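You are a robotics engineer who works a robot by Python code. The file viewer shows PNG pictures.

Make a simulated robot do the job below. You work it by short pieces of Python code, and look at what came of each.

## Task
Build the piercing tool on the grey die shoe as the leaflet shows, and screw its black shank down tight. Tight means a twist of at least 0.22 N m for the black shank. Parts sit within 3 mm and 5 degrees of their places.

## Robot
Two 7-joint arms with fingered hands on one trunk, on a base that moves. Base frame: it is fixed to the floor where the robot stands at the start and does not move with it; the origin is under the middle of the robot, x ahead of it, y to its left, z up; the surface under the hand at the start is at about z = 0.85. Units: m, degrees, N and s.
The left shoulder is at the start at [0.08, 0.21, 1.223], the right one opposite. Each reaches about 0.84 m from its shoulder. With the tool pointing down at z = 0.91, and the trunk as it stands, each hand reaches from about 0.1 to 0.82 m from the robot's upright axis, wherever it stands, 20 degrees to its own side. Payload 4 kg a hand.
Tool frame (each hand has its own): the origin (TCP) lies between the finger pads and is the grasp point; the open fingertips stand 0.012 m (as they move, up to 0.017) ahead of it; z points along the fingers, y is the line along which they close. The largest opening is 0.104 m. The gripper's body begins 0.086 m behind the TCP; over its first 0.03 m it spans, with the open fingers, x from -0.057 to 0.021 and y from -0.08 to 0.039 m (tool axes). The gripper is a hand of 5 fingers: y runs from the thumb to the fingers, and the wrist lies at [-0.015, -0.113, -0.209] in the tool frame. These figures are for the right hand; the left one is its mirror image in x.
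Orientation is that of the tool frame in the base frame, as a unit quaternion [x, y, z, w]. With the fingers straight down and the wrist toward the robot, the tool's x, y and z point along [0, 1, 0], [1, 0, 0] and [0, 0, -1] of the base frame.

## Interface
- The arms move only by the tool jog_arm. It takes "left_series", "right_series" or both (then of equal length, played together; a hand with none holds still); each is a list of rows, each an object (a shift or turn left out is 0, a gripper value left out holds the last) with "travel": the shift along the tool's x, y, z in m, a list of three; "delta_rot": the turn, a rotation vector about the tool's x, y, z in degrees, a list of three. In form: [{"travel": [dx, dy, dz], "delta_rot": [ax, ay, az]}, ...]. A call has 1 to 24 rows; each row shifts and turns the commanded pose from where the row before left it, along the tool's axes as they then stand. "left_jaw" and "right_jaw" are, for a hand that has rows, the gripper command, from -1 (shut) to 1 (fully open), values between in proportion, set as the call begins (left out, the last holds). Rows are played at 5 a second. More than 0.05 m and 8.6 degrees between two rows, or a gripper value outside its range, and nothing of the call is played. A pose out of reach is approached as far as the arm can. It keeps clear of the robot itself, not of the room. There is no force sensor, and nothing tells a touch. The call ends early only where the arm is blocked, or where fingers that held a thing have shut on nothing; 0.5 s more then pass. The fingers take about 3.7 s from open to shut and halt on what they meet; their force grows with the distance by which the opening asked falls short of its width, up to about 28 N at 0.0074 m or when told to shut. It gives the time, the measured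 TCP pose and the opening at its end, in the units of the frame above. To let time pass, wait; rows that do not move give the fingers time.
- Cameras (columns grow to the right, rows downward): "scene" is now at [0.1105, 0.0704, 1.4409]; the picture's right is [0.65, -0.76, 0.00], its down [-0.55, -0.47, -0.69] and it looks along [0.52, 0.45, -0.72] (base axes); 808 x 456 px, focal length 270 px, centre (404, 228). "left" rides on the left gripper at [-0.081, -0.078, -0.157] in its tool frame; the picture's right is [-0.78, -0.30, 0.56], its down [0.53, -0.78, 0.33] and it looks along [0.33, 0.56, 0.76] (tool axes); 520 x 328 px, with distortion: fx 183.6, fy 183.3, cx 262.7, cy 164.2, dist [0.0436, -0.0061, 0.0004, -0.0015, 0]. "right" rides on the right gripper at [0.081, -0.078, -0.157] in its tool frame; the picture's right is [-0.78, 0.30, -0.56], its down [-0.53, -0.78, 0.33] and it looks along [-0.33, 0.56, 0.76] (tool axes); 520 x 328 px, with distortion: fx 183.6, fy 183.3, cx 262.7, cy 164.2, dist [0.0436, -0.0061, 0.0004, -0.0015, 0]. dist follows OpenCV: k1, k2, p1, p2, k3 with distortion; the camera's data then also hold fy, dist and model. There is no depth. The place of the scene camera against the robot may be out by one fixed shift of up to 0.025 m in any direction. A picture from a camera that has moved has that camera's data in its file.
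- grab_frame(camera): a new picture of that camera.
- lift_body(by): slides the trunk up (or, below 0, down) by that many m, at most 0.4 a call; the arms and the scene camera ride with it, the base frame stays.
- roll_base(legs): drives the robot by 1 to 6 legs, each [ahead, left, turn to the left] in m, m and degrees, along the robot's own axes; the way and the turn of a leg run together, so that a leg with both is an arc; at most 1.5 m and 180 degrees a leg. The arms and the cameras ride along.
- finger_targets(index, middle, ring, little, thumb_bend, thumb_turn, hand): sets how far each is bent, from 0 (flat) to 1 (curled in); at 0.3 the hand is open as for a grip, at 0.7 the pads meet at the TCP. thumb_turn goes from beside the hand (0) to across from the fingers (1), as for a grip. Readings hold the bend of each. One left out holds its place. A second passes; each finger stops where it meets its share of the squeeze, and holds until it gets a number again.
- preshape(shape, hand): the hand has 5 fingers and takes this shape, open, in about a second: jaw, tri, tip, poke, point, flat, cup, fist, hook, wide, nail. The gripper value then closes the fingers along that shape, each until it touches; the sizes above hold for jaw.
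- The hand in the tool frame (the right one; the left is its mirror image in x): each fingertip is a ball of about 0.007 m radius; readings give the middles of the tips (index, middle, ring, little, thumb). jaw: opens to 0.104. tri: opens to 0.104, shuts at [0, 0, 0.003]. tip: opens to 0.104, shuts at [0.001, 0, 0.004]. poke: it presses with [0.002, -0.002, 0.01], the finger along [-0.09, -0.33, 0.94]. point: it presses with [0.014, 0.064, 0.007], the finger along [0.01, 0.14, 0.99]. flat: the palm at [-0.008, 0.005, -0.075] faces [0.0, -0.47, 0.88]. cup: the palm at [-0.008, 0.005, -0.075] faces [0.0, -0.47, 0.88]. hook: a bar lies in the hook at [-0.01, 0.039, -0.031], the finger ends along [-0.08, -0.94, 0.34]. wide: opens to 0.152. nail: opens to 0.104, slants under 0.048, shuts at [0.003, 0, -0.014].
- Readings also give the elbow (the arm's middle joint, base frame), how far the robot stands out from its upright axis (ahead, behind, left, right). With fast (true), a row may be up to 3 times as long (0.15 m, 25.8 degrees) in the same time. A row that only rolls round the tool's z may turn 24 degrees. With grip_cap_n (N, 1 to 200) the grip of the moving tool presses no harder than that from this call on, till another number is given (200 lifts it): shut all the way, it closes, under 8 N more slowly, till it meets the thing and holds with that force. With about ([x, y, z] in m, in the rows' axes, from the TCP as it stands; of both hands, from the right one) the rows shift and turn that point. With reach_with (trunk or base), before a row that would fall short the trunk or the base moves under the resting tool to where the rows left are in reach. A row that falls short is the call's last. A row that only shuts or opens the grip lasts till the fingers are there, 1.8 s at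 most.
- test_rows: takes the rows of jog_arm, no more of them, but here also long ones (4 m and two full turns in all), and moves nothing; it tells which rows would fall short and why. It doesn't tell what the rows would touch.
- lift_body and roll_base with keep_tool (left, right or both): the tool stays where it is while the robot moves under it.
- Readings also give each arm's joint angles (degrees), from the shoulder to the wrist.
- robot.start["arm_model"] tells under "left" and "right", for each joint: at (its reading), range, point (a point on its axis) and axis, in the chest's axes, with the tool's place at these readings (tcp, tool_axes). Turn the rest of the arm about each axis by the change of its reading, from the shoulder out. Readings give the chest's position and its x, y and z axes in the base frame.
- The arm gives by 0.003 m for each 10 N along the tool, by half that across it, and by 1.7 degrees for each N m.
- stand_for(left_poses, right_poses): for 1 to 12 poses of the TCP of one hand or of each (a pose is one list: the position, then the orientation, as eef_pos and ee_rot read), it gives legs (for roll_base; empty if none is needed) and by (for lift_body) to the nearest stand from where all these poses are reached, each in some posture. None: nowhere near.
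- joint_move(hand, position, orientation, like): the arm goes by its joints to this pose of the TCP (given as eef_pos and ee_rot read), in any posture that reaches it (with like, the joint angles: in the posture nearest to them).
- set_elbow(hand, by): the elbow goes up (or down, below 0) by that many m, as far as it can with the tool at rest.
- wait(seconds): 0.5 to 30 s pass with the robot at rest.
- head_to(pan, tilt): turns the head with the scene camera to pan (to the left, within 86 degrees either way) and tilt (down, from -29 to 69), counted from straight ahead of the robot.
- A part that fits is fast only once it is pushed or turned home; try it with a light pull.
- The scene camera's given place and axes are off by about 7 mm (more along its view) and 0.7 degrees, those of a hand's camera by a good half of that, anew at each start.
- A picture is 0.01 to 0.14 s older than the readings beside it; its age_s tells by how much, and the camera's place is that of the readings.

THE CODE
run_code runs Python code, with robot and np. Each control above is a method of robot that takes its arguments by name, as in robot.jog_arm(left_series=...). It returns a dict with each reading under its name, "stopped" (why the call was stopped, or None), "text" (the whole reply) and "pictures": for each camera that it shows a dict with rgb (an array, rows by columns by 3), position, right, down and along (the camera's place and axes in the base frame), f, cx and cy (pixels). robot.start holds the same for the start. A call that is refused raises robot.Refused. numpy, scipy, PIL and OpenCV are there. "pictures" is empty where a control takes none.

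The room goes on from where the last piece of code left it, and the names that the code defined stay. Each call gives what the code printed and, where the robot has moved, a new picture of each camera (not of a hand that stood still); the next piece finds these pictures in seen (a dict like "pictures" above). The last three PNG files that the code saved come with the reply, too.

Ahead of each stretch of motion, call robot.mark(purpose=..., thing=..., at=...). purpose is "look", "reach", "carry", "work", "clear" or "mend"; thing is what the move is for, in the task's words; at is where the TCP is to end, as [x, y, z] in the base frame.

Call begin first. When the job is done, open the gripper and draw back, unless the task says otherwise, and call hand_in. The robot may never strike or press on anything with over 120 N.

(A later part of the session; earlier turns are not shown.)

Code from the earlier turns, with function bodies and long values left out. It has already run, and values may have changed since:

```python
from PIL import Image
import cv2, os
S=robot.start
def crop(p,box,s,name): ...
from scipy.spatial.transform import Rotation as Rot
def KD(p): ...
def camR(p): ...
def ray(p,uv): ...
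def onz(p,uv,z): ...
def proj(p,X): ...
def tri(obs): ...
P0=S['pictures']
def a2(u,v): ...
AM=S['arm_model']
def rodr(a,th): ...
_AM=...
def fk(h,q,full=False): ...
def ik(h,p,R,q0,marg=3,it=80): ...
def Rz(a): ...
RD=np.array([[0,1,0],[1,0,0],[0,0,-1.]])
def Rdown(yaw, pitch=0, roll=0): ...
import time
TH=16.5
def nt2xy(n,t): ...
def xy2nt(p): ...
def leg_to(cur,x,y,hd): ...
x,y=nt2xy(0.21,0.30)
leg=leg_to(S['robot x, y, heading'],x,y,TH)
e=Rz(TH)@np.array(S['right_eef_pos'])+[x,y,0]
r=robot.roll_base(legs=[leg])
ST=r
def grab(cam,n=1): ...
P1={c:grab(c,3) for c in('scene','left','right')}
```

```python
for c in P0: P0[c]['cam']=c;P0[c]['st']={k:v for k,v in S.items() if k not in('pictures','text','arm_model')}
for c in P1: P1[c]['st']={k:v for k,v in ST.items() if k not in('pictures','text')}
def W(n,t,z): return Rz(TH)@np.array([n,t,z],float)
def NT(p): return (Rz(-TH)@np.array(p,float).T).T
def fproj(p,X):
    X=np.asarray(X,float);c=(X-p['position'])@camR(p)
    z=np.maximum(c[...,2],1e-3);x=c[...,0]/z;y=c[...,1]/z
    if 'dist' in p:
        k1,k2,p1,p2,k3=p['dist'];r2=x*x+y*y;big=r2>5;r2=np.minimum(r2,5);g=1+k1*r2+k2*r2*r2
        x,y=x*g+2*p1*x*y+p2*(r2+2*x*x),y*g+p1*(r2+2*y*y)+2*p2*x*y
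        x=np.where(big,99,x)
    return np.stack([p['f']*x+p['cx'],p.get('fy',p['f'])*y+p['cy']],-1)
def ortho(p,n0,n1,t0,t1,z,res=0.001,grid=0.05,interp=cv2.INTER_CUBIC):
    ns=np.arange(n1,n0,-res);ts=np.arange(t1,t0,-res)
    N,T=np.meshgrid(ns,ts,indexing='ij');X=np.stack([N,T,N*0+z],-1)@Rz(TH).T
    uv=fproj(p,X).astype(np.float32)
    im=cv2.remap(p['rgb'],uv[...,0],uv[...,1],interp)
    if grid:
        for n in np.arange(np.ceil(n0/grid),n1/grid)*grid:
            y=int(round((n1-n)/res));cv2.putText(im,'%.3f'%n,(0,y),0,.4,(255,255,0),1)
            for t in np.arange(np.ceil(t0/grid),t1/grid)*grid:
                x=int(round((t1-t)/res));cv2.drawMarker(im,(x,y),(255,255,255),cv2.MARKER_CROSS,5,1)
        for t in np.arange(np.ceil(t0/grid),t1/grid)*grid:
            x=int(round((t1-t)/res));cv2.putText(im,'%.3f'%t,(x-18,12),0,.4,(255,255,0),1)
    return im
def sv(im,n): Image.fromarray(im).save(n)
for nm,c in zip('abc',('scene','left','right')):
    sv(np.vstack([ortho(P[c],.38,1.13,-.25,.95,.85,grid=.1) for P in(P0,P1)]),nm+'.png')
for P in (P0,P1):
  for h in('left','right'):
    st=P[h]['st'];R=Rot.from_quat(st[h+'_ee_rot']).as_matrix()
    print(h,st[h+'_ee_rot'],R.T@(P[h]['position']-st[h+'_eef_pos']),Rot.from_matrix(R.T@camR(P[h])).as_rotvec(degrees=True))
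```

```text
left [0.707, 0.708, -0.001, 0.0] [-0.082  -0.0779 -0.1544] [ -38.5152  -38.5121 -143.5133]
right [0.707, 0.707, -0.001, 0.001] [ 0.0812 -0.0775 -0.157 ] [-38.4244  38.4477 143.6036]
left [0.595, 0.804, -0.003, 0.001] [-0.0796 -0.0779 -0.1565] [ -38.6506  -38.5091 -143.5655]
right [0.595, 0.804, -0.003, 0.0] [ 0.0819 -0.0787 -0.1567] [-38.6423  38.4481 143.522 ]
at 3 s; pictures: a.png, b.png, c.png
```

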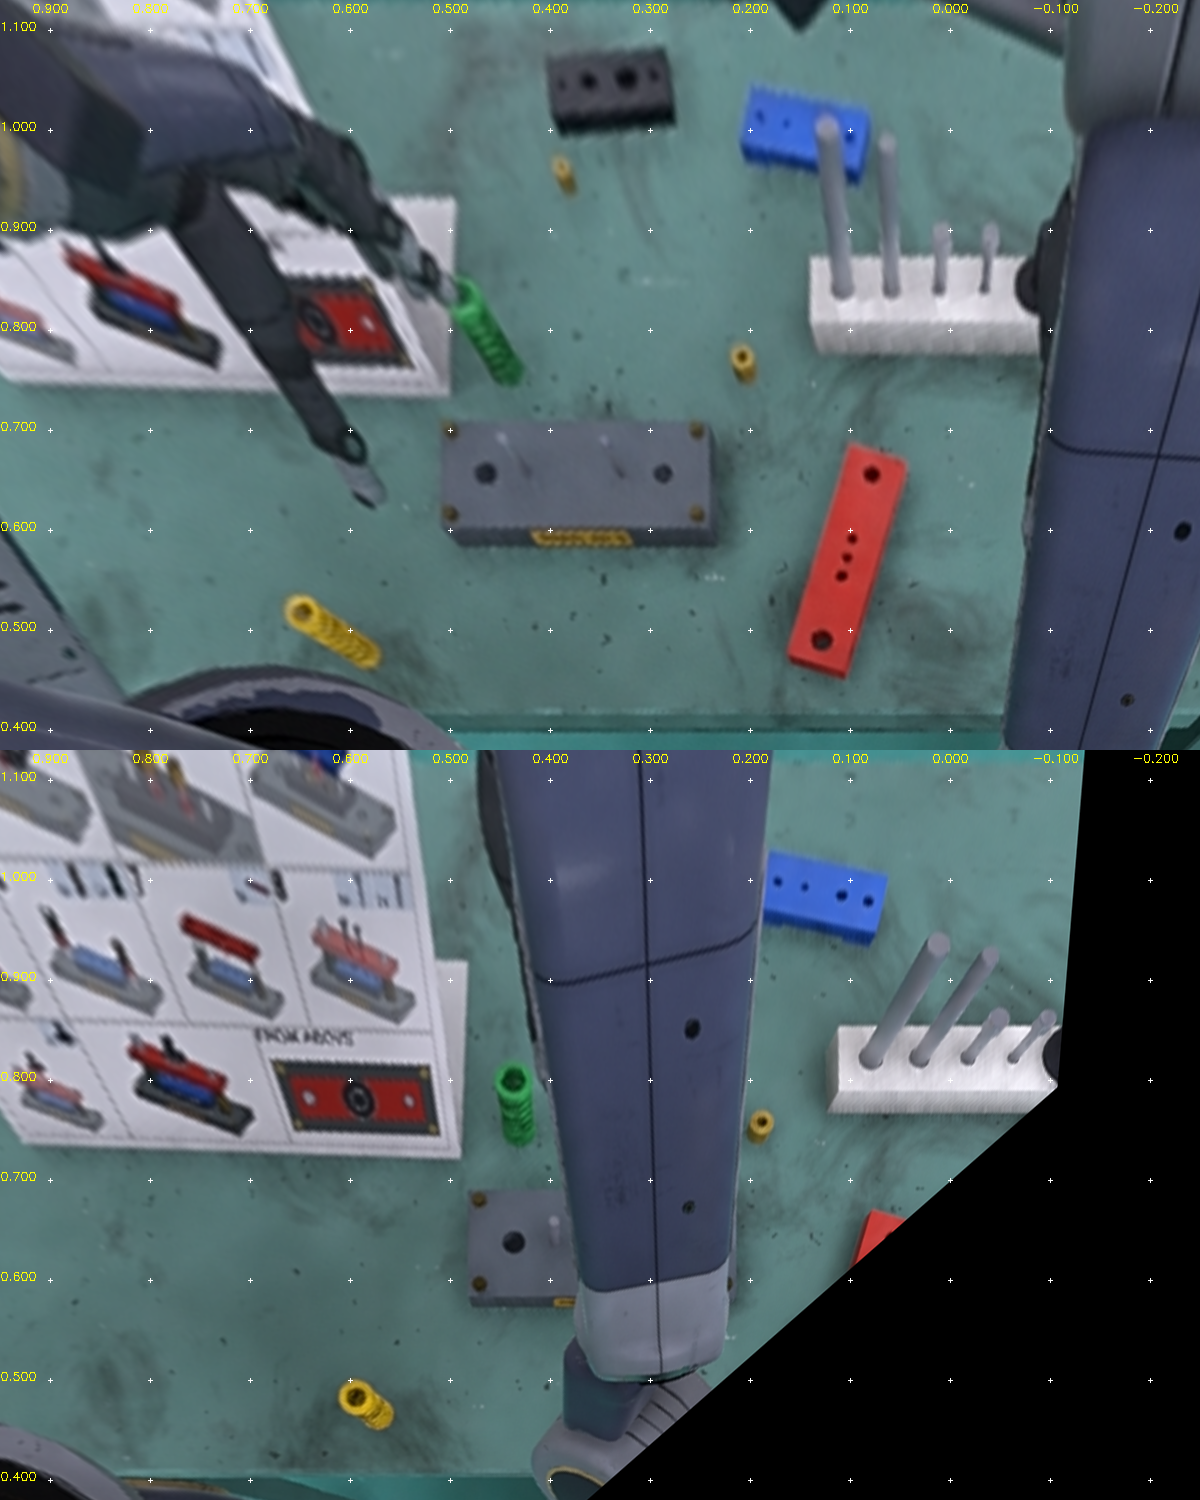

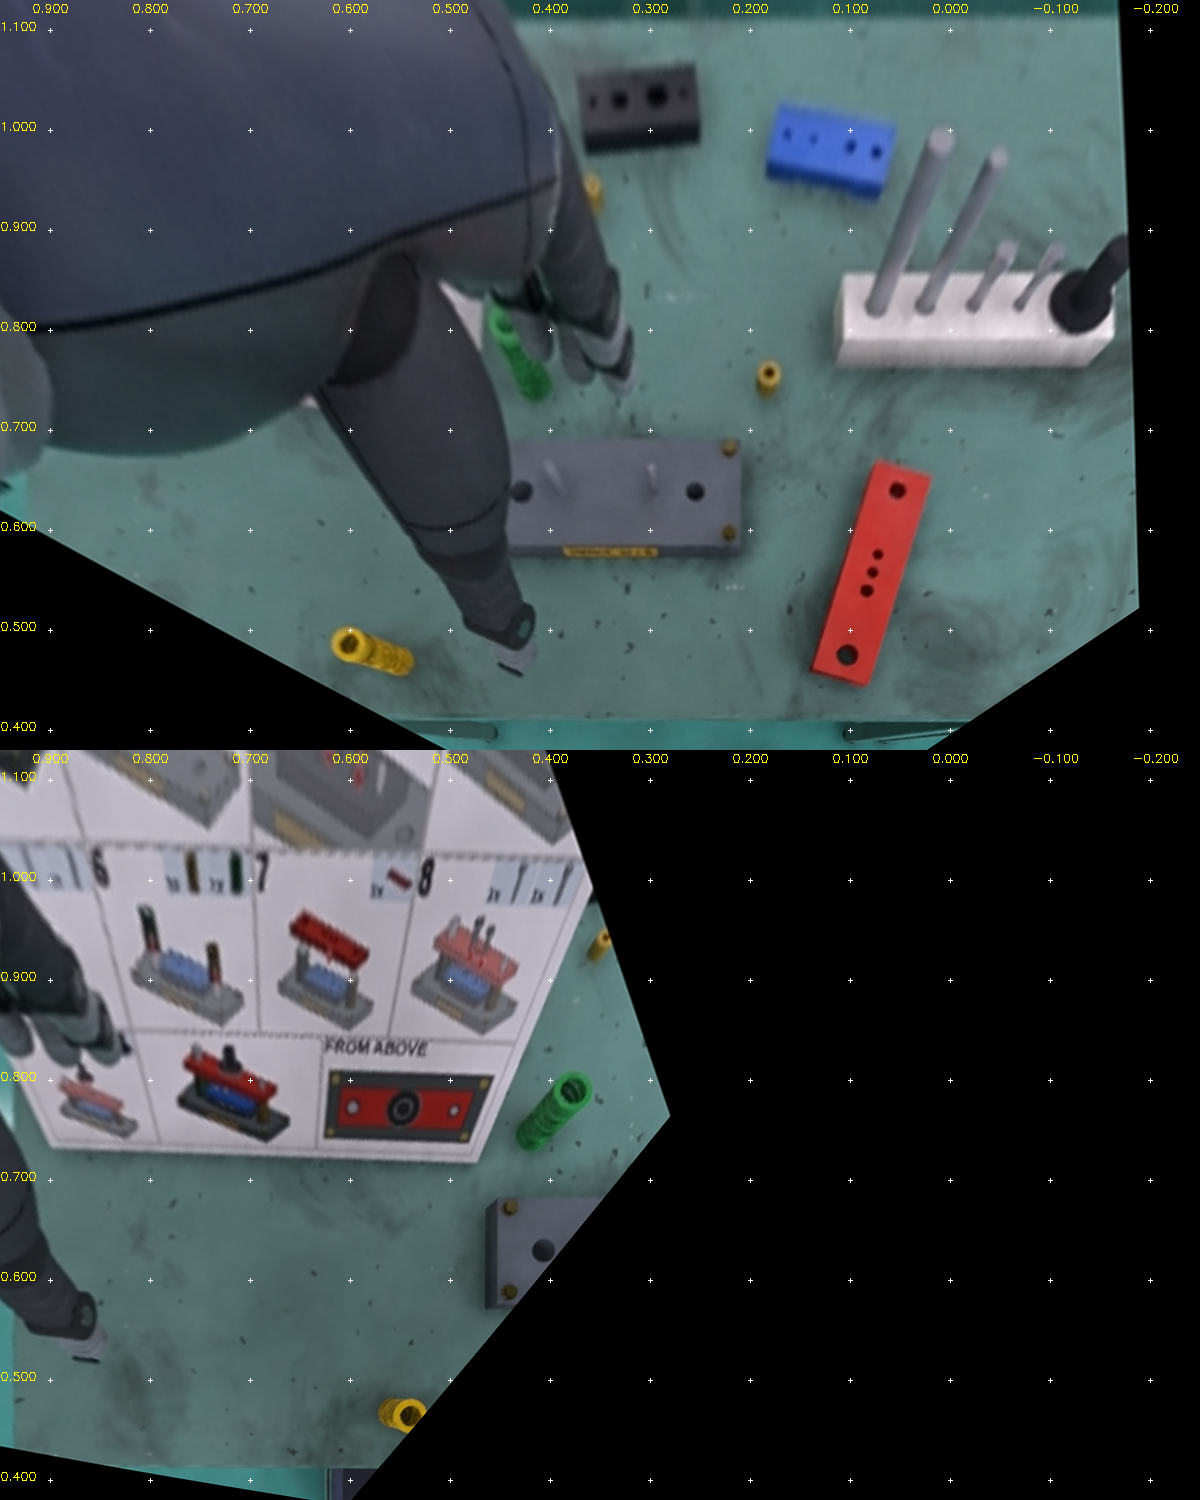

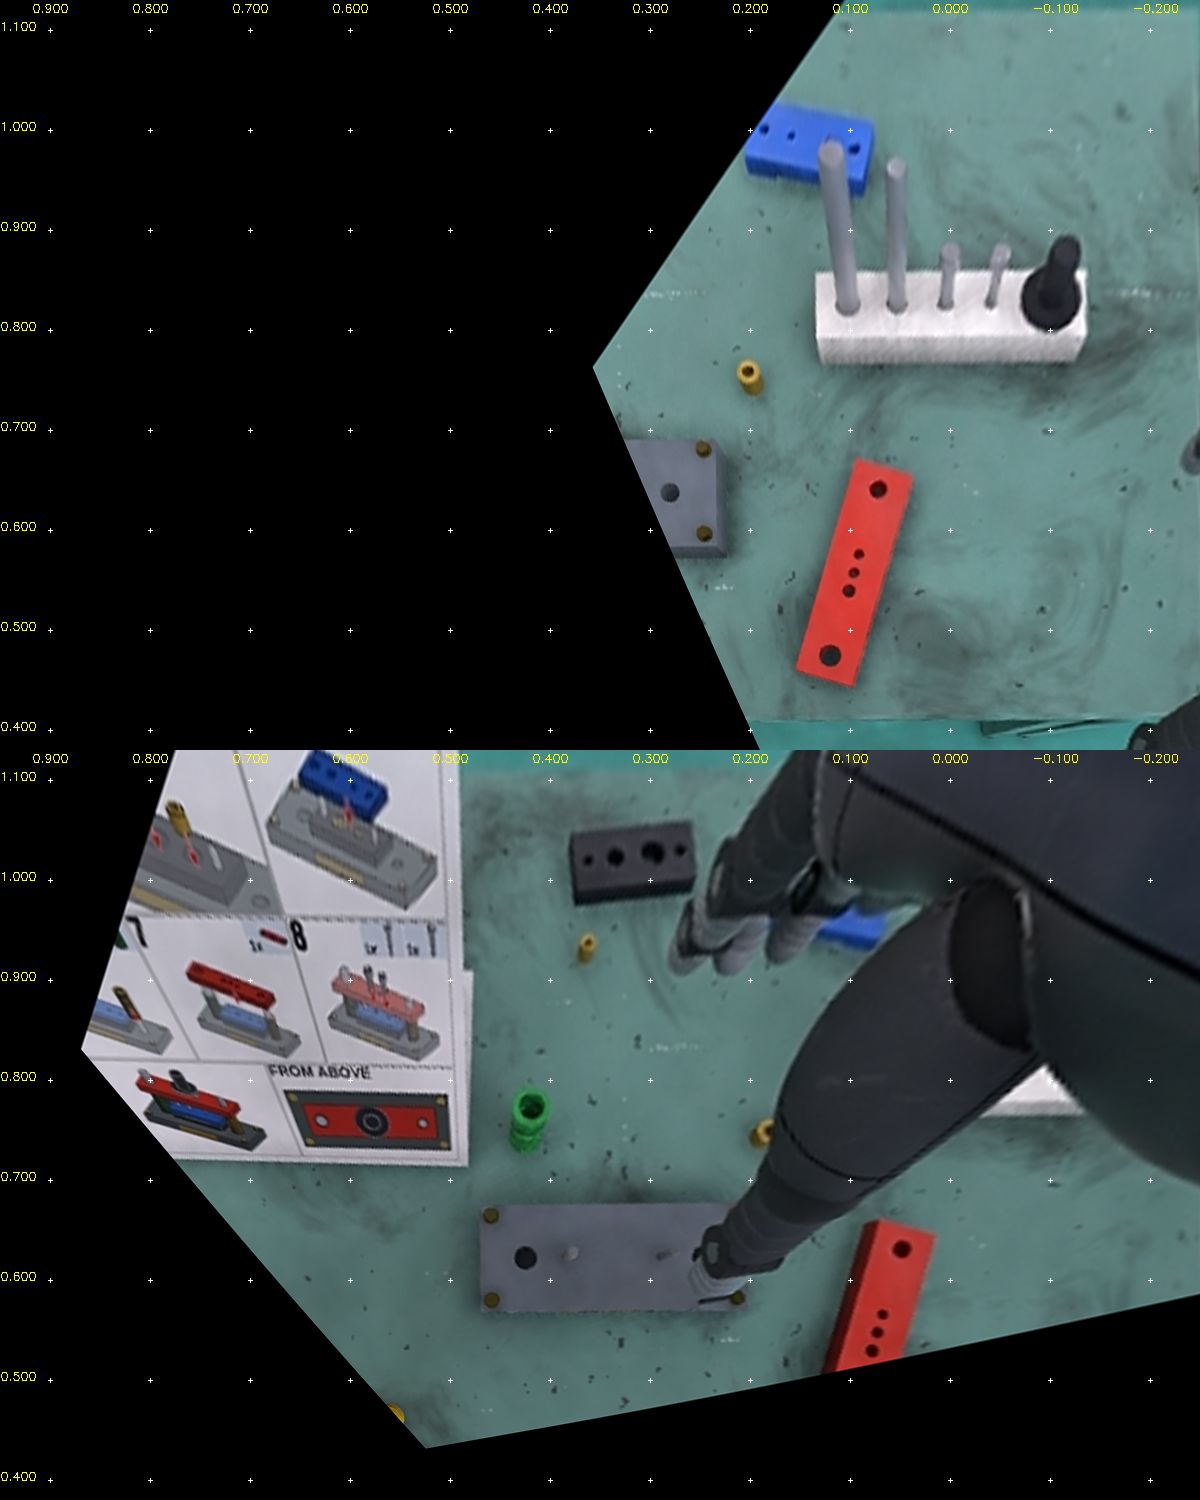

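```python
IM={}
for i,P in enumerate((P0,P1)):
    for c in P: IM[c[0]+str(i)]=P[c]
man={'s0':dict(boltBL=(450,430),boltFL=(450,514),boltBR=(696,430),boltFR=(696,513),holeL=(486,473),holeR=(663,473),redS=(872,474),redL=(821,640),redC=(847,557),blackL=(626,77),blackS=(589,80),bushL=(742,356),spA=(603,580),yel=(302,610),blueD1=(760,117),blueD2=(850,136)),
's1':dict(boltBL=(479,449),boltFL=(479,534),holeL=(513,492),blueD1=(778,131),blueD2=(868,151),bushL=(762,372),yel=(356,647),grn=(513,328),leafR=(460,407)),
'l0':dict(boltBR=(729,447),boltFR=(729,533),holeL=(521,491),holeR=(695,491),redS=(897,490),redL=(847,655),redC=(872,572),blackL=(657,96),blackS=(620,100),bushL=(769,373),yel=(348,644),blueD1=(787,134),blueD2=(876,152),spA=(616,591)),
'l1':dict(boltBL=(509,457),boltFL=(509,542),holeL=(543,500),yel=(410,666),grn=(573,339),leafR=(477,412)),
'r0':dict(boltBR=(703,448),boltFR=(704,533),holeR=(670,492),redS=(878,489),redL=(830,655),redC=(854,572),bushL=(748,371),blueD1=(764,129),blueD2=(854,148)),
'r1':dict(boltBL=(491,465),boltFL=(491,550),holeL=(525,508),redS=(902,499),redC=(878,582),blackL=(653,102),blackS=(616,107),grn=(531,356),spA=(617,594),leafR=(467,415))}
MAN=[(k,n,fproj(IM[k],W(1.13-y/1000,.95-x/1000,.85)),1.0) for k in man for n,(x,y) in man[k].items()]
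CAL={'scene':np.zeros(6),'left':np.zeros(6),'right':np.zeros(6),'shift':np.zeros(3),'zt':0.85}
DI={}
def corr(p,cal=None,d=None):
    cal=cal or CAL;q=dict(p);R=camR(p);m=cal[p['cam']]
    pos=np.array(p['position'])+R@m[:3];R=R@Rot.from_rotvec(m[3:]).as_matrix()
    if p['cam']=='scene': pos=pos+Rz(p['st']['robot x, y, heading'][2])@cal['shift']
    if d is not None: pos=pos+d[:3];R=Rot.from_rotvec(d[3:]).as_matrix()@R
    q['position']=pos;q['right'],q['down'],q['along']=R.T
    return q
def C(k): return corr(IM[k],CAL,DI.get(k))
from scipy.sparse import lil_matrix
def BA(obs,sp=0.0007,sr=0.1,verbose=True):
    # obs: (image,name,uv,sigma); names starting with '#' lie on the table
    global LM
    keys=sorted({o[0] for o in obs});names=sorted({o[1] for o in obs})
    ni={n:i for i,n in enumerate(names)};X0=np.zeros((len(names),3));pl=np.array([n[0]=='#' for n in names])
    Cs={k:C(k) for k in keys};by={}
    for o in obs: by.setdefault(o[1],[]).append((Cs[o[0]],o[2]))
    for n in names:
        X0[ni[n]]=np.mean([onz(p,uv,CAL['zt']) for p,uv in by[n]],0) if n[0]=='#' else tri(by[n])[0]
    G={k:(np.array([ni[o[1]] for o in obs if o[0]==k]),np.array([o[2] for o in obs if o[0]==k]),np.array([o[3] for o in obs if o[0]==k])) for k in keys}
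    off={'scene':0,'left':6,'right':12};nc=22+6*len(keys)
    x=np.r_[CAL['scene'],CAL['left'],CAL['right'],CAL['shift'],CAL['zt'],np.concatenate([DI.get(k,np.zeros(6)) for k in keys])];X=X0
    a=np.radians
    sig=np.r_[[.004,.004,.008,a(.45),a(.45),a(.45)],[.0025,.0025,.004,a(.3),a(.3),a(.3)]*2,[.012]*3,.005,([sp]*3+[a(sr)]*3)*len(keys)];mu=np.zeros(nc);mu[21]=.85
    def res(k,j,x,X):
        cal={'scene':x[:6],'left':x[6:12],'right':x[12:18],'shift':x[18:21]};idx,uv,s=G[k]
        Y=X[idx].copy();Y[pl[idx],2]=x[21]
        return (fproj(corr(IM[k],cal,x[22+6*j:28+6*j]),Y)-uv)/s[:,None]
    N=nc+3*len(names)
    for it in range(8):
        H=np.zeros((N,N));g=np.zeros(N);rms={}
        for j,k in enumerate(keys):
            r0=res(k,j,x,X);idx=G[k][0];w=1/(1+(r0**2).sum(1)/4);rms[k]=(len(idx),round(float(np.median(np.linalg.norm(r0,axis=1)*G[k][2])),2))
            o=off[IM[k]['cam']];cols=list(range(o,o+6))+[18,19,20,21]+list(range(22+6*j,28+6*j))
            Jc=np.stack([(res(k,j,x+1e-6*np.eye(nc)[c],X)-r0)/1e-6 for c in cols],-1)
            Jx=np.stack([(res(k,j,x,X+1e-6*np.eye(3)[c])-r0)/1e-6 for c in range(3)],-1)
            for m,i in enumerate(idx):
                cc=cols+[nc+3*i,nc+3*i+1,nc+3*i+2];J=np.hstack([Jc[m],Jx[m]])
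                H[np.ix_(cc,cc)]+=w[m]*J.T@J;g[cc]+=w[m]*J.T@r0[m]
        H[np.arange(nc),np.arange(nc)]+=1/sig**2;g[:nc]+=(x-mu)/sig**2;H[np.arange(nc,N),np.arange(nc,N)]+=1
        dx=-np.linalg.solve(H,g);x=x+dx[:nc];X=X+dx[nc:].reshape(-1,3)
    X[pl,2]=x[21]
    CAL.update(scene=x[:6],left=x[6:12],right=x[12:18],shift=x[18:21],zt=x[21])
    for j,k in enumerate(keys): DI[k]=x[22+6*j:28+6*j]
    LM={n:X[ni[n]] for n in names}
    sd=np.sqrt(np.diag(np.linalg.inv(H))[:22])
    if verbose:
        for c,o in off.items(): print(c,np.round(x[o:o+3]*1e3,1),np.round(np.degrees(x[o+3:o+6]),2),'sd',np.round(sd[o:o+3]*1e3,1),np.round(np.degrees(sd[o+3:o+6]),2))
        print('shift',x[18:21],'zt',round(x[21],4),round(sd[21],4))
        if verbose>1 or len(keys)<10:
            for k in keys: print(k,rms[k],np.round(DI[k][:3]*1e3,1),np.round(np.degrees(DI[k][3:]),2))
BA(MAN)
for n in LM: print(n,NT(LM[n]))
from scipy import ndimage as ndi
def specks(k,show=None):
    p=C(k);res=.001;n0,n1,t0,t1=.42,1.1,-.25,.92
    im=ortho(p,n0,n1,t0,t1,CAL['zt'],res,0).astype(np.float32)+1
    b=cv2.medianBlur(np.clip(im,0,255).astype(np.uint8),9).astype(float)+1
    rg=b[...,0]/b[...,1];bg=b[...,2]/b[...,1]
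    m=(rg>.62)&(rg<.88)&(bg>.87)&(bg<1.07)&(b[...,1]>78)
    m=ndi.binary_erosion(ndi.binary_closing(m,iterations=3),iterations=9)
    L=np.log(im[...,1]+im[...,2]*.5);B=ndi.gaussian_filter(L,1.8)-ndi.gaussian_filter(L,4.5)
    ys,xs=np.where((B==ndi.minimum_filter(B,9))&(B<-.018)&m);out=[]
    for y,x in zip(ys,xs):
        w=np.maximum(0,B[y-5:y+6,x-5:x+6]/B[y,x]-.45);lab,_=ndi.label(w>0);w=w*(lab==lab[5,5])
        cy,cx=ndi.center_of_mass(w);X=W(n1-(y+cy-5)*res,t1-(x+cx-5)*res,CAL['zt'])
        out.append((fproj(p,X),-B[y,x]))
    if show:
        v=np.clip(im,0,255).astype(np.uint8);v[~m]//=2
        for y,x in zip(ys,xs): cv2.circle(v,(int(x),int(y)),6,(255,0,0))
        sv(v,show)
    return out
SP={k:specks(k,{'r1':'a.png','s1':'b.png','l0':'c.png'}.get(k)) for k in IM}
print({k:len(v) for k,v in SP.items()})
```

```text
scene [0.6 1.2 2.1] [ 0.    0.19 -0.32] sd [3.8 3.8 6.8] [0.29 0.27 0.23]
left [-1.1  0.7 -2.7] [-0.3  -0.19 -0.14] sd [2.1 2.1 2.9] [0.23 0.23 0.19]
right [0.7 0.4 3.2] [-0.15  0.14  0.07] sd [2.2 2.1 3. ] [0.23 0.24 0.18]
shift [ 0.     -0.0067 -0.0107] zt 0.85 0.005
l0 (14, 0.23) [-0.   0.2  0.1] [ 0.04 -0.    0.05]
l1 (6, 0.16) [ 0.  -0.2 -0. ] [-0.02  0.   -0.01]
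r0 (9, 0.14) [-0.2 -0.1 -0.1] [-0.01  0.03 -0.  ]
r1 (10, 0.22) [0.2 0.  0. ] [ 0.01 -0.03 -0.02]
s0 (16, 0.29) [ 0.  -0.1 -0. ] [-0.03 -0.02 -0.01]
s1 (9, 0.2) [-0.   0.1 -0. ] [0.02 0.01 0.01]
blackL [1.0081 0.2999 0.867 ]
blackS [1.004  0.3352 0.867 ]
blueD1 [0.9698 0.174  0.8684]
blueD2 [0.9509 0.0885 0.8692]
boltBL [0.6597 0.4569 0.8772]
boltBR [0.6593 0.2281 0.8801]
boltFL [0.5802 0.4568 0.8777]
boltFR [0.5804 0.2274 0.8804]
bushL [0.7388 0.1896 0.8701]
grn [0.744  0.4223 0.9123]
holeL [0.6199 0.4246 0.8766]
holeR [0.6195 0.2594 0.8789]
leafR [0.7128 0.4786 0.858 ]
redC [0.5486 0.0899 0.8707]
redL [0.4697 0.1131 0.8707]
redS [0.6271 0.0667 0.8707]
spA [0.5377 0.3322 0.8526]
yel [0.4657 0.5581 0.9102]
{'s0': 265, 'r0': 330, 'l0': 246, 's1': 234, 'l1': 109, 'r1': 241}
at 3 s; pictures: c.png, b.png, a.png
```

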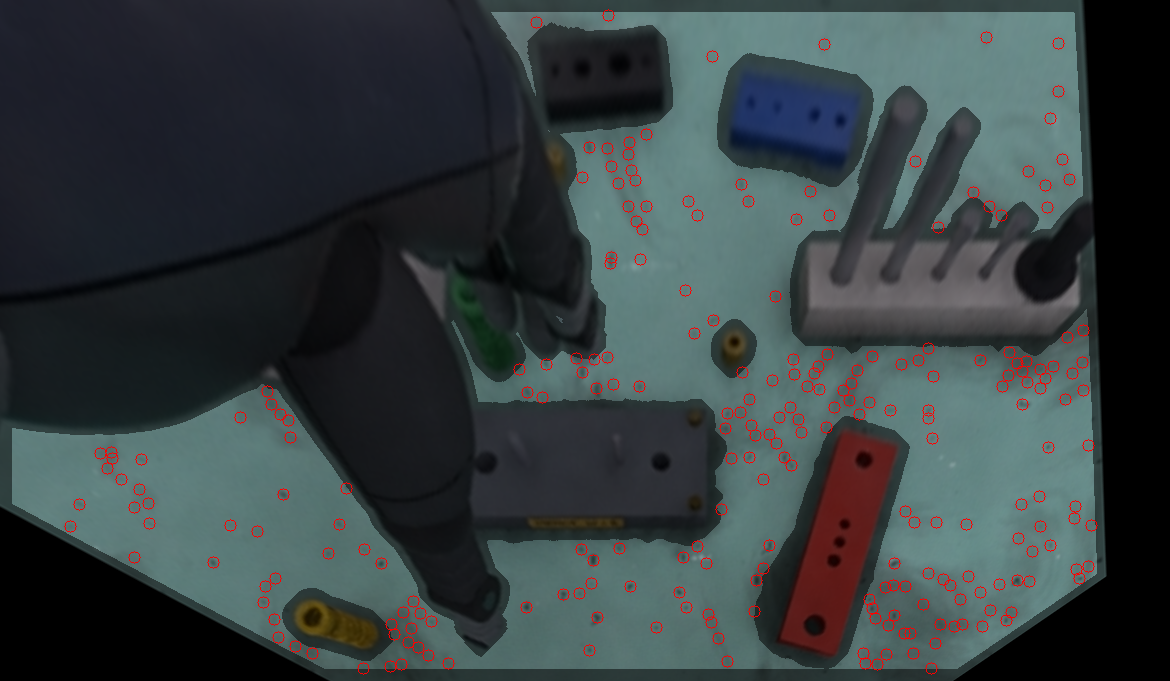

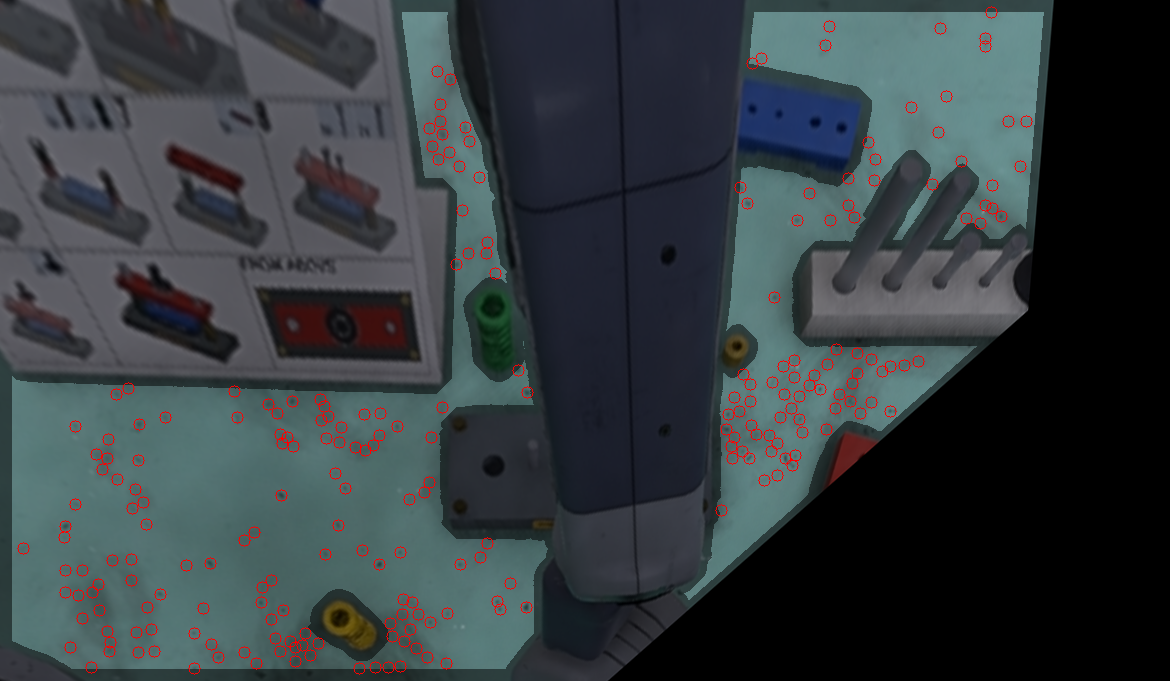

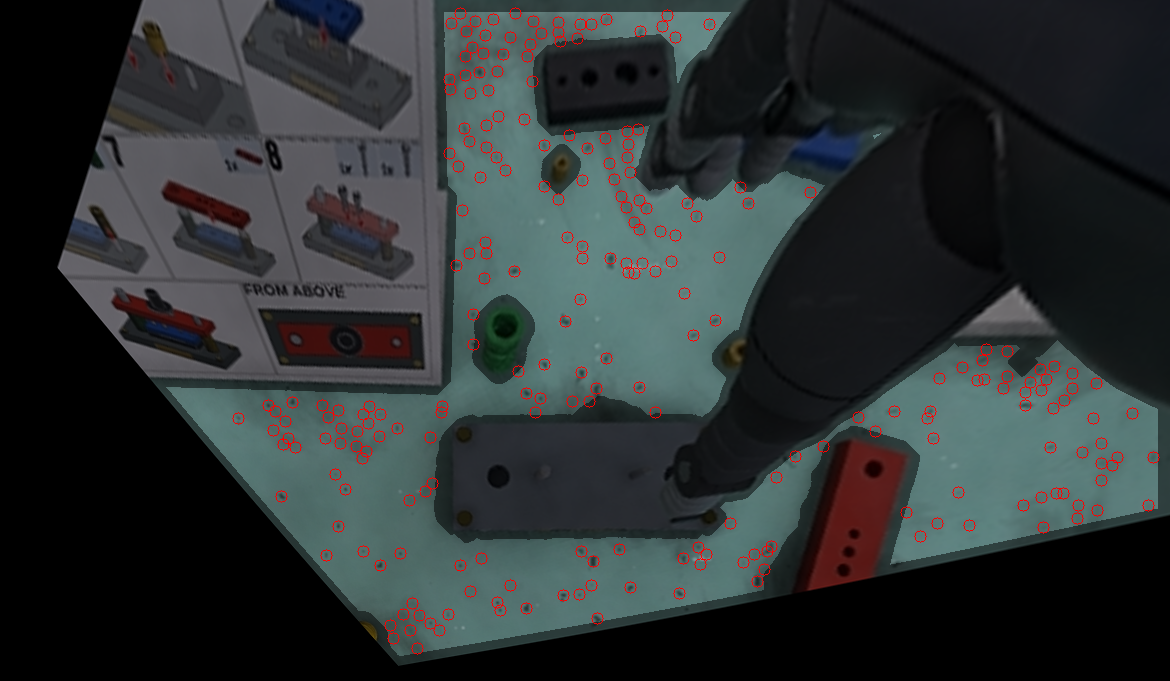

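```python
from scipy.spatial import cKDTree
def assoc(rad=0.003,maxn=220):
    pts=[]
    for k in SP:
        p=C(k)
        for uv,s in SP[k]:
            if s>.022: pts.append((k,uv,s,onz(p,uv,CAL['zt'])))
    pts.sort(key=lambda a:-a[2]);T=cKDTree([a[3] for a in pts]);used=set();cl=[]
    for i,a in enumerate(pts):
        if i in used: continue
        js=[j for j in sorted(T.query_ball_point(a[3],rad)) if j not in used];used|=set(js);d={}
        for j in js: d.setdefault(pts[j][0],j)
        if len(d)>=2 and a[2]>.04: cl.append(list(d.values()))
    cl.sort(key=lambda js:-sum(min(pts[j][2],.12) for j in js))
    return [(pts[j][0],'#%d'%c,pts[j][1],.25 if pts[j][2]>.06 else .4) for c,js in enumerate(cl[:maxn]) for j in js]
for _ in range(2):
    ob=assoc();print(len(ob));BA(MAN+ob,sp=.0004,sr=.05)
for n in LM:
    if n[0]!='#':print(n,NT(LM[n]))
def cq(h,q):  # canonical seeds
    return q
seeds=[[0,20,0,80,0,-50,0],[30,40,-60,80,50,-60,20],[-40,40,40,80,-50,-80,10],[60,60,-90,90,60,-70,-40],[-80,-50,130,100,70,-90,0],[10,70,-30,30,-60,-70,60],[10,70,-30,30,90,-60,-80]]
def reach(h,p,R):
    best=None
    for s in seeds:
        q,e=ik(h,p,R,s,it=40)
        if e<1e-3: return q
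    return None
t0=time.time()
for h in ('right',):
  for cz in (1.223,1.36,1.46):
    for nm,(x,y,z) in dict(shoe=(.41,.035,.90),shoe2=(.36,-.1,.90),black=(.795,0,.865),black2=(.745,-.15,.865),blue=(.70,-.18,.865)).items():
        print(h,cz,nm,[a for a in range(-180,180,20) if reach(h,np.array([x,y,z-cz]),Rdown(a)) is not None])
print(time.time()-t0)
```

```text
435
scene [0.5 1.5 2.3] [ 0.19  0.13 -0.38] sd [3.8 3.8 6.7] [0.07 0.08 0.08]
left [-1.3  0.4 -3. ] [-0.57 -0.25 -0.12] sd [1.7 1.8 2.3] [0.08 0.08 0.08]
right [0.7 1.  4.2] [-0.12 -0.02  0.14] sd [1.8 1.8 2.3] [0.08 0.08 0.08]
shift [-0.0005 -0.0073 -0.0134] zt 0.8512 0.0024
l0 (108, 0.13) [-0.   0.4  0.2] [ 0.04 -0.01  0.04]
l1 (50, 0.08) [ 0.1 -0.4 -0.2] [-0.04  0.01 -0.03]
r0 (64, 0.1) [-0.2 -0.1 -0.2] [-0.02  0.04  0.02]
r1 (88, 0.09) [0.2 0.1 0.2] [ 0.03 -0.03 -0.02]
s0 (108, 0.18) [ 0.2 -0.3 -0. ] [-0.02 -0.   -0.01]
s1 (81, 0.11) [-0.2  0.2  0. ] [0.02 0.01 0.01]
508
scene [0.5 1.6 2.4] [ 0.21  0.09 -0.38] sd [3.8 3.8 6.7] [0.06 0.08 0.08]
left [-1.4  0.4 -3. ] [-0.62 -0.21 -0.09] sd [1.7 1.8 2.3] [0.07 0.07 0.08]
right [0.7 1.1 4.3] [-0.16 -0.08  0.14] sd [1.8 1.8 2.3] [0.08 0.07 0.08]
shift [-0.0007 -0.0075 -0.0139] zt 0.8513 0.0023
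l0 (122, 0.12) [-0.   0.5  0.3] [ 0.04 -0.01  0.05]
l1 (52, 0.06) [ 0.2 -0.4 -0.2] [-0.03  0.01 -0.03]
r0 (82, 0.11) [-0.2 -0.2 -0.3] [-0.01  0.05  0.01]
r1 (103, 0.1) [0.2 0.2 0.2] [ 0.02 -0.04 -0.02]
s0 (125, 0.21) [ 0.2 -0.3  0. ] [-0.03 -0.   -0.01]
s1 (88, 0.11) [-0.2  0.2 -0. ] [0.02 0.01 0.02]
blackL [1.0055 0.302  0.8671]
blackS [1.0013 0.3371 0.8673]
blueD1 [0.9722 0.176  0.865 ]
blueD2 [0.9535 0.0901 0.8653]
boltBL [0.6588 0.4579 0.8765]
boltBR [0.6604 0.2301 0.8771]
boltFL [0.5793 0.4575 0.8772]
boltFR [0.5809 0.2291 0.8779]
bushL [0.7399 0.1914 0.8671]
grn [0.7431 0.4235 0.9112]
holeL [0.6189 0.4258 0.8764]
holeR [0.6202 0.2614 0.8761]
leafR [0.7119 0.4797 0.8572]
redC [0.5484 0.091  0.8688]
redL [0.4695 0.1142 0.8687]
redS [0.6271 0.068  0.8687]
spA [0.5372 0.3331 0.8512]
yel [0.4645 0.5588 0.911 ]
right 1.223 shoe [-180, -160, -140, -120, -100, -80, -60, -40, -20, 0, 20, 40, 60, 80, 100, 120, 140, 160]
right 1.223 shoe2 [-180, -160, -140, -120, -100, -80, -60, -40, -20, 0, 20, 40, 60, 80, 100, 120, 140, 160]
right 1.223 black []
right 1.223 black2 [-20, 0, 20]
right 1.223 blue [-60, -40, -20, 0, 20, 40]
right 1.36 shoe [-180, -160, -140, -120, -100, -80, -60, -40, -20, 0, 20, 40, 60, 80, 100, 120, 140, 160]
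right 1.36 shoe2 [-180, -160, -140, -120, -100, -80, -60, -40, -20, 0, 20, 40, 60, 80, 100, 120, 140, 160]
right 1.36 black []
right 1.36 black2 []
right 1.36 blue [-20, 0, 20]
right 1.46 shoe [-80, -60, -40, -20, 0, 20, 40, 60, 80, 100, 120, 140]
right 1.46 shoe2 [-180, -160, -140, -120, -100, -80, -60, -40, -20, 0, 20, 40, 60, 80, 100, 120, 140, 160]
right 1.46 black []
right 1.46 black2 []
right 1.46 blue []
10.361878871917725
at 3 s; pictures: none, as the robot has not moved
```

```python
from scipy.spatial.transform import Slerp
MNT={'right':(np.array([0.0812,-0.078,-0.1567]),Rot.from_rotvec([-38.55,38.48,143.55],degrees=True).as_matrix()),
     'left':(np.array([-0.0812,-0.078,-0.1567]),Rot.from_rotvec([-38.55,-38.48,-143.55],degrees=True).as_matrix())}
def tcp_of(p):
    t,Rm=MNT[p['cam']];R=camR(p)@Rm.T
    return np.array(p['position'])-R@t,R
CNT=[2];MLOG=[]
def snap(cam,n=2):
    p=grab(cam,n);p['st']={k:v for k,v in ST.items() if k not in('pictures','text')}
    k=cam[0]+str(CNT[0]);CNT[0]+=1;IM[k]=p
    if cam!='scene':
        R=Rot.from_quat(ST[cam+'_ee_rot']).as_matrix();pp,RR=tcp_of(p)
        MLOG.append((cam,RR.T@(ST[cam+'_eef_pos']-pp),Rot.from_matrix(RR.T@R).as_rotvec(degrees=True)))
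    return k
def pose(h): return tcp_of(grab(h))
def RT(yaw,pitch=0,roll=0): return Rdown(yaw+TH,pitch,roll)
def ypr(R):
    # yaw (table frame), pitch, roll as in RT
    M=RD.T@Rz(-TH)@R; a=Rot.from_matrix(M).as_euler('ZXY',degrees=True)
    return np.array([-a[0],-a[1],a[2]])
def rep(h):
    p,R=pose(h)
    print(h,'nt',NT(p),'ypr',np.round(ypr(R),2),'w',ST[h+'_grip_width'],'q',ST[h+'_joint angles'],'elb',NT(ST[h+'_elbow']),'chest',ST['chest position'][2],'stop',ST['stopped'],'t',ST['clock'])
def do(r):
    global ST
    ST=r
    if r['stopped']: print('STOPPED',r['stopped'])
    return r
def plan(start,wps,v=0.04,w=8.0,blend=0.04,ease=True):
    # smooth path through waypoints [(pos,R)], corners rounded
    P=[start[0]]+[np.array(a[0],float) for a in wps];Rs=[start[1]]+[a[1] for a in wps]
    L=[max(np.linalg.norm(P[i+1]-P[i]),np.degrees(Rot.from_matrix(Rs[i].T@Rs[i+1]).magnitude())*v/w,1e-5) for i in range(len(wps))]
    s=np.r_[0,np.cumsum(L)];N=800;u=np.linspace(0,s[-1],N)
    X=np.stack([np.interp(u,s,[p[i] for p in P]) for i in range(3)],1)
    for i in range(1,len(P)-1):
        b=min(blend,L[i-1]*.5,L[i]*.5);m=(u>s[i]-b)&(u<s[i]+b);f=((u[m]-s[i]+b)/(2*b))[:,None]
        A=P[i]+(P[i-1]-P[i])*b/L[i-1];B=P[i]+(P[i+1]-P[i])*b/L[i]
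        X[m]=(1-f)**2*A+2*f*(1-f)*P[i]+f*f*B
    sl=Slerp(s,Rot.from_matrix(np.array(Rs)))
    n=max(1,int(np.ceil(s[-1]/v-1e-6)))
    while True:
        st=np.ones(n)
        if ease and n>=3: st[0]=st[-1]=.5
        if s[-1]/st.sum()<=v*1.001:break
        n+=1
    uu=np.minimum(np.cumsum(st)/st.sum()*s[-1],s[-1])
    return [(np.array([np.interp(a,u,X[:,i]) for i in range(3)]),sl(a).as_matrix()) for a in uu]
def torows(start,path):
    rows=[];p,R=start
    for q,Q in path:
        rows.append({'travel':[round(float(a),6) for a in R.T@(q-p)],'delta_rot':[round(float(a),4) for a in Rot.from_matrix(R.T@Q).as_rotvec(degrees=True)]});p,R=q,Q
    return rows
def jaw(wd): return float(np.clip(2*wd/0.104-1,-1,1))
def move(h,wps,width=None,test=False,cap=None,v=0.04,w=8.0,blend=0.04,ease=True,**kw):
    s0=pose(h);rows=torows(s0,plan(s0,wps,v,w,blend,ease))
    if test:
        if len(rows)>24:
            pa=plan(s0,wps,v,w,blend,ease);rows=torows(s0,pa[::-1][::int(np.ceil(len(pa)/24))][::-1])
        print(len(rows),robot.test_rows(**{h+'_series':rows})['text']);return
    for i in range(0,len(rows),24):
        a={h+'_series':rows[i:i+24]}
        if i==0 and width is not None: a[h+'_jaw']=jaw(width)
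        if i==0 and cap is not None: a['grip_cap_n']=cap
        r=do(robot.jog_arm(**a,**kw))
        if r['stopped']: print(r['text']);break
    rep(h)
def grip(h,width,cap=None,n=1):
    a={h+'_series':[{} for _ in range(n)],h+'_jaw':jaw(width)}
    if cap is not None:a['grip_cap_n']=cap
    do(robot.jog_arm(**a));rep(h);print(ST[h+'_fingertips'],ST[h+'_bend'])
def mark(pu,th,p): robot.mark(purpose=pu,thing=th,at=[float(a) for a in p])
mark('reach','black die plate',W(1.003,.32,.87))
do(robot.roll_base(legs=[[0,0,22]]))
do(robot.head_to(pan=-25,tilt=48))
print(ST['robot x, y, heading']);rep('right');rep('left')
move('right',[(W(.90,.32,1.0),RT(5)),(W(1.003,.32,.925),RT(5)),(W(1.003,.32,.868),RT(5))],test=True)
```

```text
[0.1164, 0.3551, 39.4]
right nt [0.5691 0.5373 1.1258] ypr [22.76 -0.19 -0.04] w 0.1037 q [-65.9, 62.1, 21.0, 97.1, -53.2, -115.3, 9.6] elb [0.3593 0.4004 1.0649] chest 1.2224 stop None t 6.4
left nt [0.3712 0.844  1.0995] ypr [22.89 -0.02 -0.18] w 0.1036 q [-84.7, -66.5, 132.4, 112.8, 77.1, -99.6, 2.6] elb [0.063  0.764  1.0909] chest 1.2224 stop None t 6.4
16 every row is in reach
right fingertips at the last pose, as now bent (base frame): [[0.924, 0.617, 0.867], [0.931, 0.602, 0.866], [0.938, 0.586, 0.87], [0.941, 0.571, 0.889], [0.817, 0.569, 0.868]]
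at 6 s; pictures: scene, right, left
```

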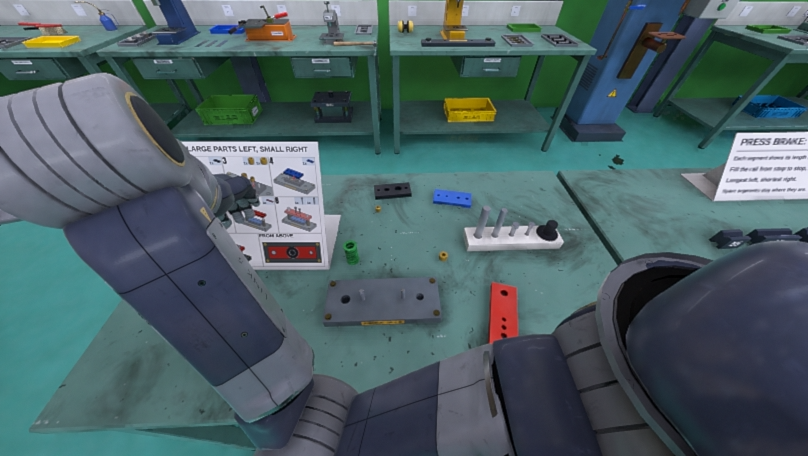

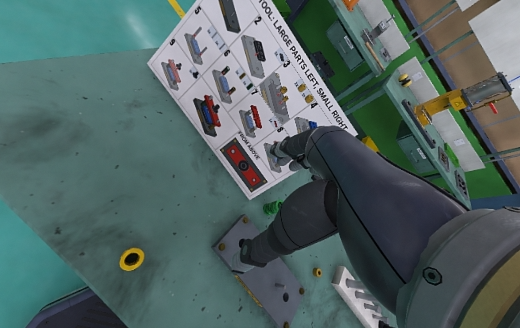

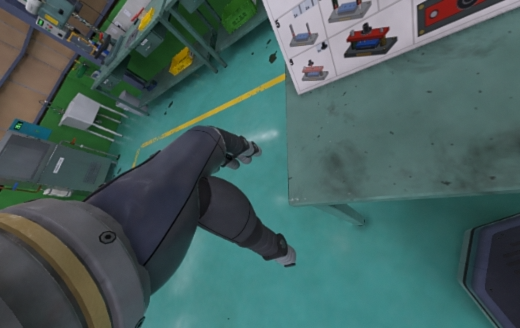

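```python
def addimg(cam,n=2):
    k=snap(cam,n);SP[k]=specks(k);return k
ks=[addimg(c) for c in('scene','right','left')]
print('leaf corner',NT(tri([(C('s1'),np.array((355+1085/6-.5,100+455/6-.5))),(C('r1'),np.array((1295/5-.5,212/5-.5))),(C('s0'),np.array(a2(522,134)))])[0]))
do(robot.preshape(shape='tri',hand='right'));print(ST['right_fingertips'])
move('right',[(W(.68,.33,1.03),RT(8))],width=0.078)
ks.append(addimg('right'))
move('right',[(W(.985,.318,.945),RT(5))])
ks.append(addimg('right'));ks.append(addimg('scene'))
print(ks,ST['right_fingertips'])
BA(MAN+assoc(.005),sp=.0004,sr=.05,verbose=0);BA(MAN+assoc(),sp=.0004,sr=.05,verbose=2)
crop(IM[ks[3]],(0,0,520,328),2.5,'a.png');crop(IM[ks[4]],(100,60,360,328),4,'b.png')
```

```text
leaf corner [0.8463 0.4718 1.117 ]
[[0.0079, 0.0583, 0.0033], [-0.0088, 0.0589, 0.0038], [-0.025, -0.0075, -0.0506], [-0.037, -0.0086, -0.0569], [-0.0007, -0.0596, 0.0022]]
right nt [0.6799 0.3293 1.0323] ypr [ 8.06  0.16 -0.16] w 0.0807 q [-63.1, 54.2, 59.8, 122.3, -52.8, -96.5, -19.7] elb [0.3638 0.3807 1.0376] chest 1.2213 stop None t 10.1
right nt [0.9864 0.3185 0.944 ] ypr [ 5.18 -0.4   0.26] w 0.0807 q [-13.2, 69.5, 58.5, 46.8, -47.7, -60.5, -9.1] elb [0.5788 0.3203 1.1056] chest 1.2242 stop None t 12.4
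['s2', 'r3', 'l4', 'r5', 'r6', 's7'] [[0.0086, 0.0463, 0.0042], [-0.0097, 0.0464, 0.0032], [-0.0249, -0.007, -0.0547], [-0.0361, -0.0084, -0.0614], [-0.0001, -0.047, 0.0023]]
scene [-1.3  2.6 -0.6] [ 0.26  0.18 -0.36] sd [0.9 3.3 3.7] [0.05 0.06 0.05]
left [-0.9  0.2 -3.1] [-0.55 -0.19 -0.05] sd [1.3 1.1 1.8] [0.06 0.06 0.06]
right [1.2 1.2 4. ] [-0.2   0.02  0.13] sd [1.4 1.2 1.8] [0.05 0.05 0.05]
shift [ 0.0019 -0.0077 -0.016 ] zt 0.8509 0.0021
l0 (121, 0.14) [-0.   0.5  0.3] [ 0.04 -0.01  0.05]
l1 (56, 0.08) [ 0.4 -0.4 -0.4] [-0.02 -0.01 -0.  ]
l4 (37, 0.07) [-0.2 -0.2  0.2] [-0.02  0.01 -0.03]
r0 (79, 0.12) [-0.3 -0.2 -0.4] [ 0.01  0.07 -0.01]
r1 (113, 0.15) [ 0.4  0.1 -0.4] [ 0.09 -0.03 -0.03]
r3 (81, 0.12) [0.  0.2 0.9] [-0.04 -0.08 -0.01]
r5 (79, 0.13) [ 0.1 -0.5 -0.2] [-0.04 -0.01  0.03]
r6 (33, 0.1) [-0.2  0.4  0. ] [0.03 0.03 0.02]
s0 (126, 0.23) [-0.  -0.4  0.2] [-0.01  0.02 -0.01]
s1 (98, 0.12) [-0.1  0.3 -0. ] [0.04 0.01 0.03]
s2 (46, 0.05) [-0.2  0.  -0.1] [-0.01 -0.01 -0.01]
s7 (42, 0.04) [ 0.2  0.  -0.2] [-0.02  0.   -0.  ]
at 12 s; pictures: scene, right, a.png, b.png
```

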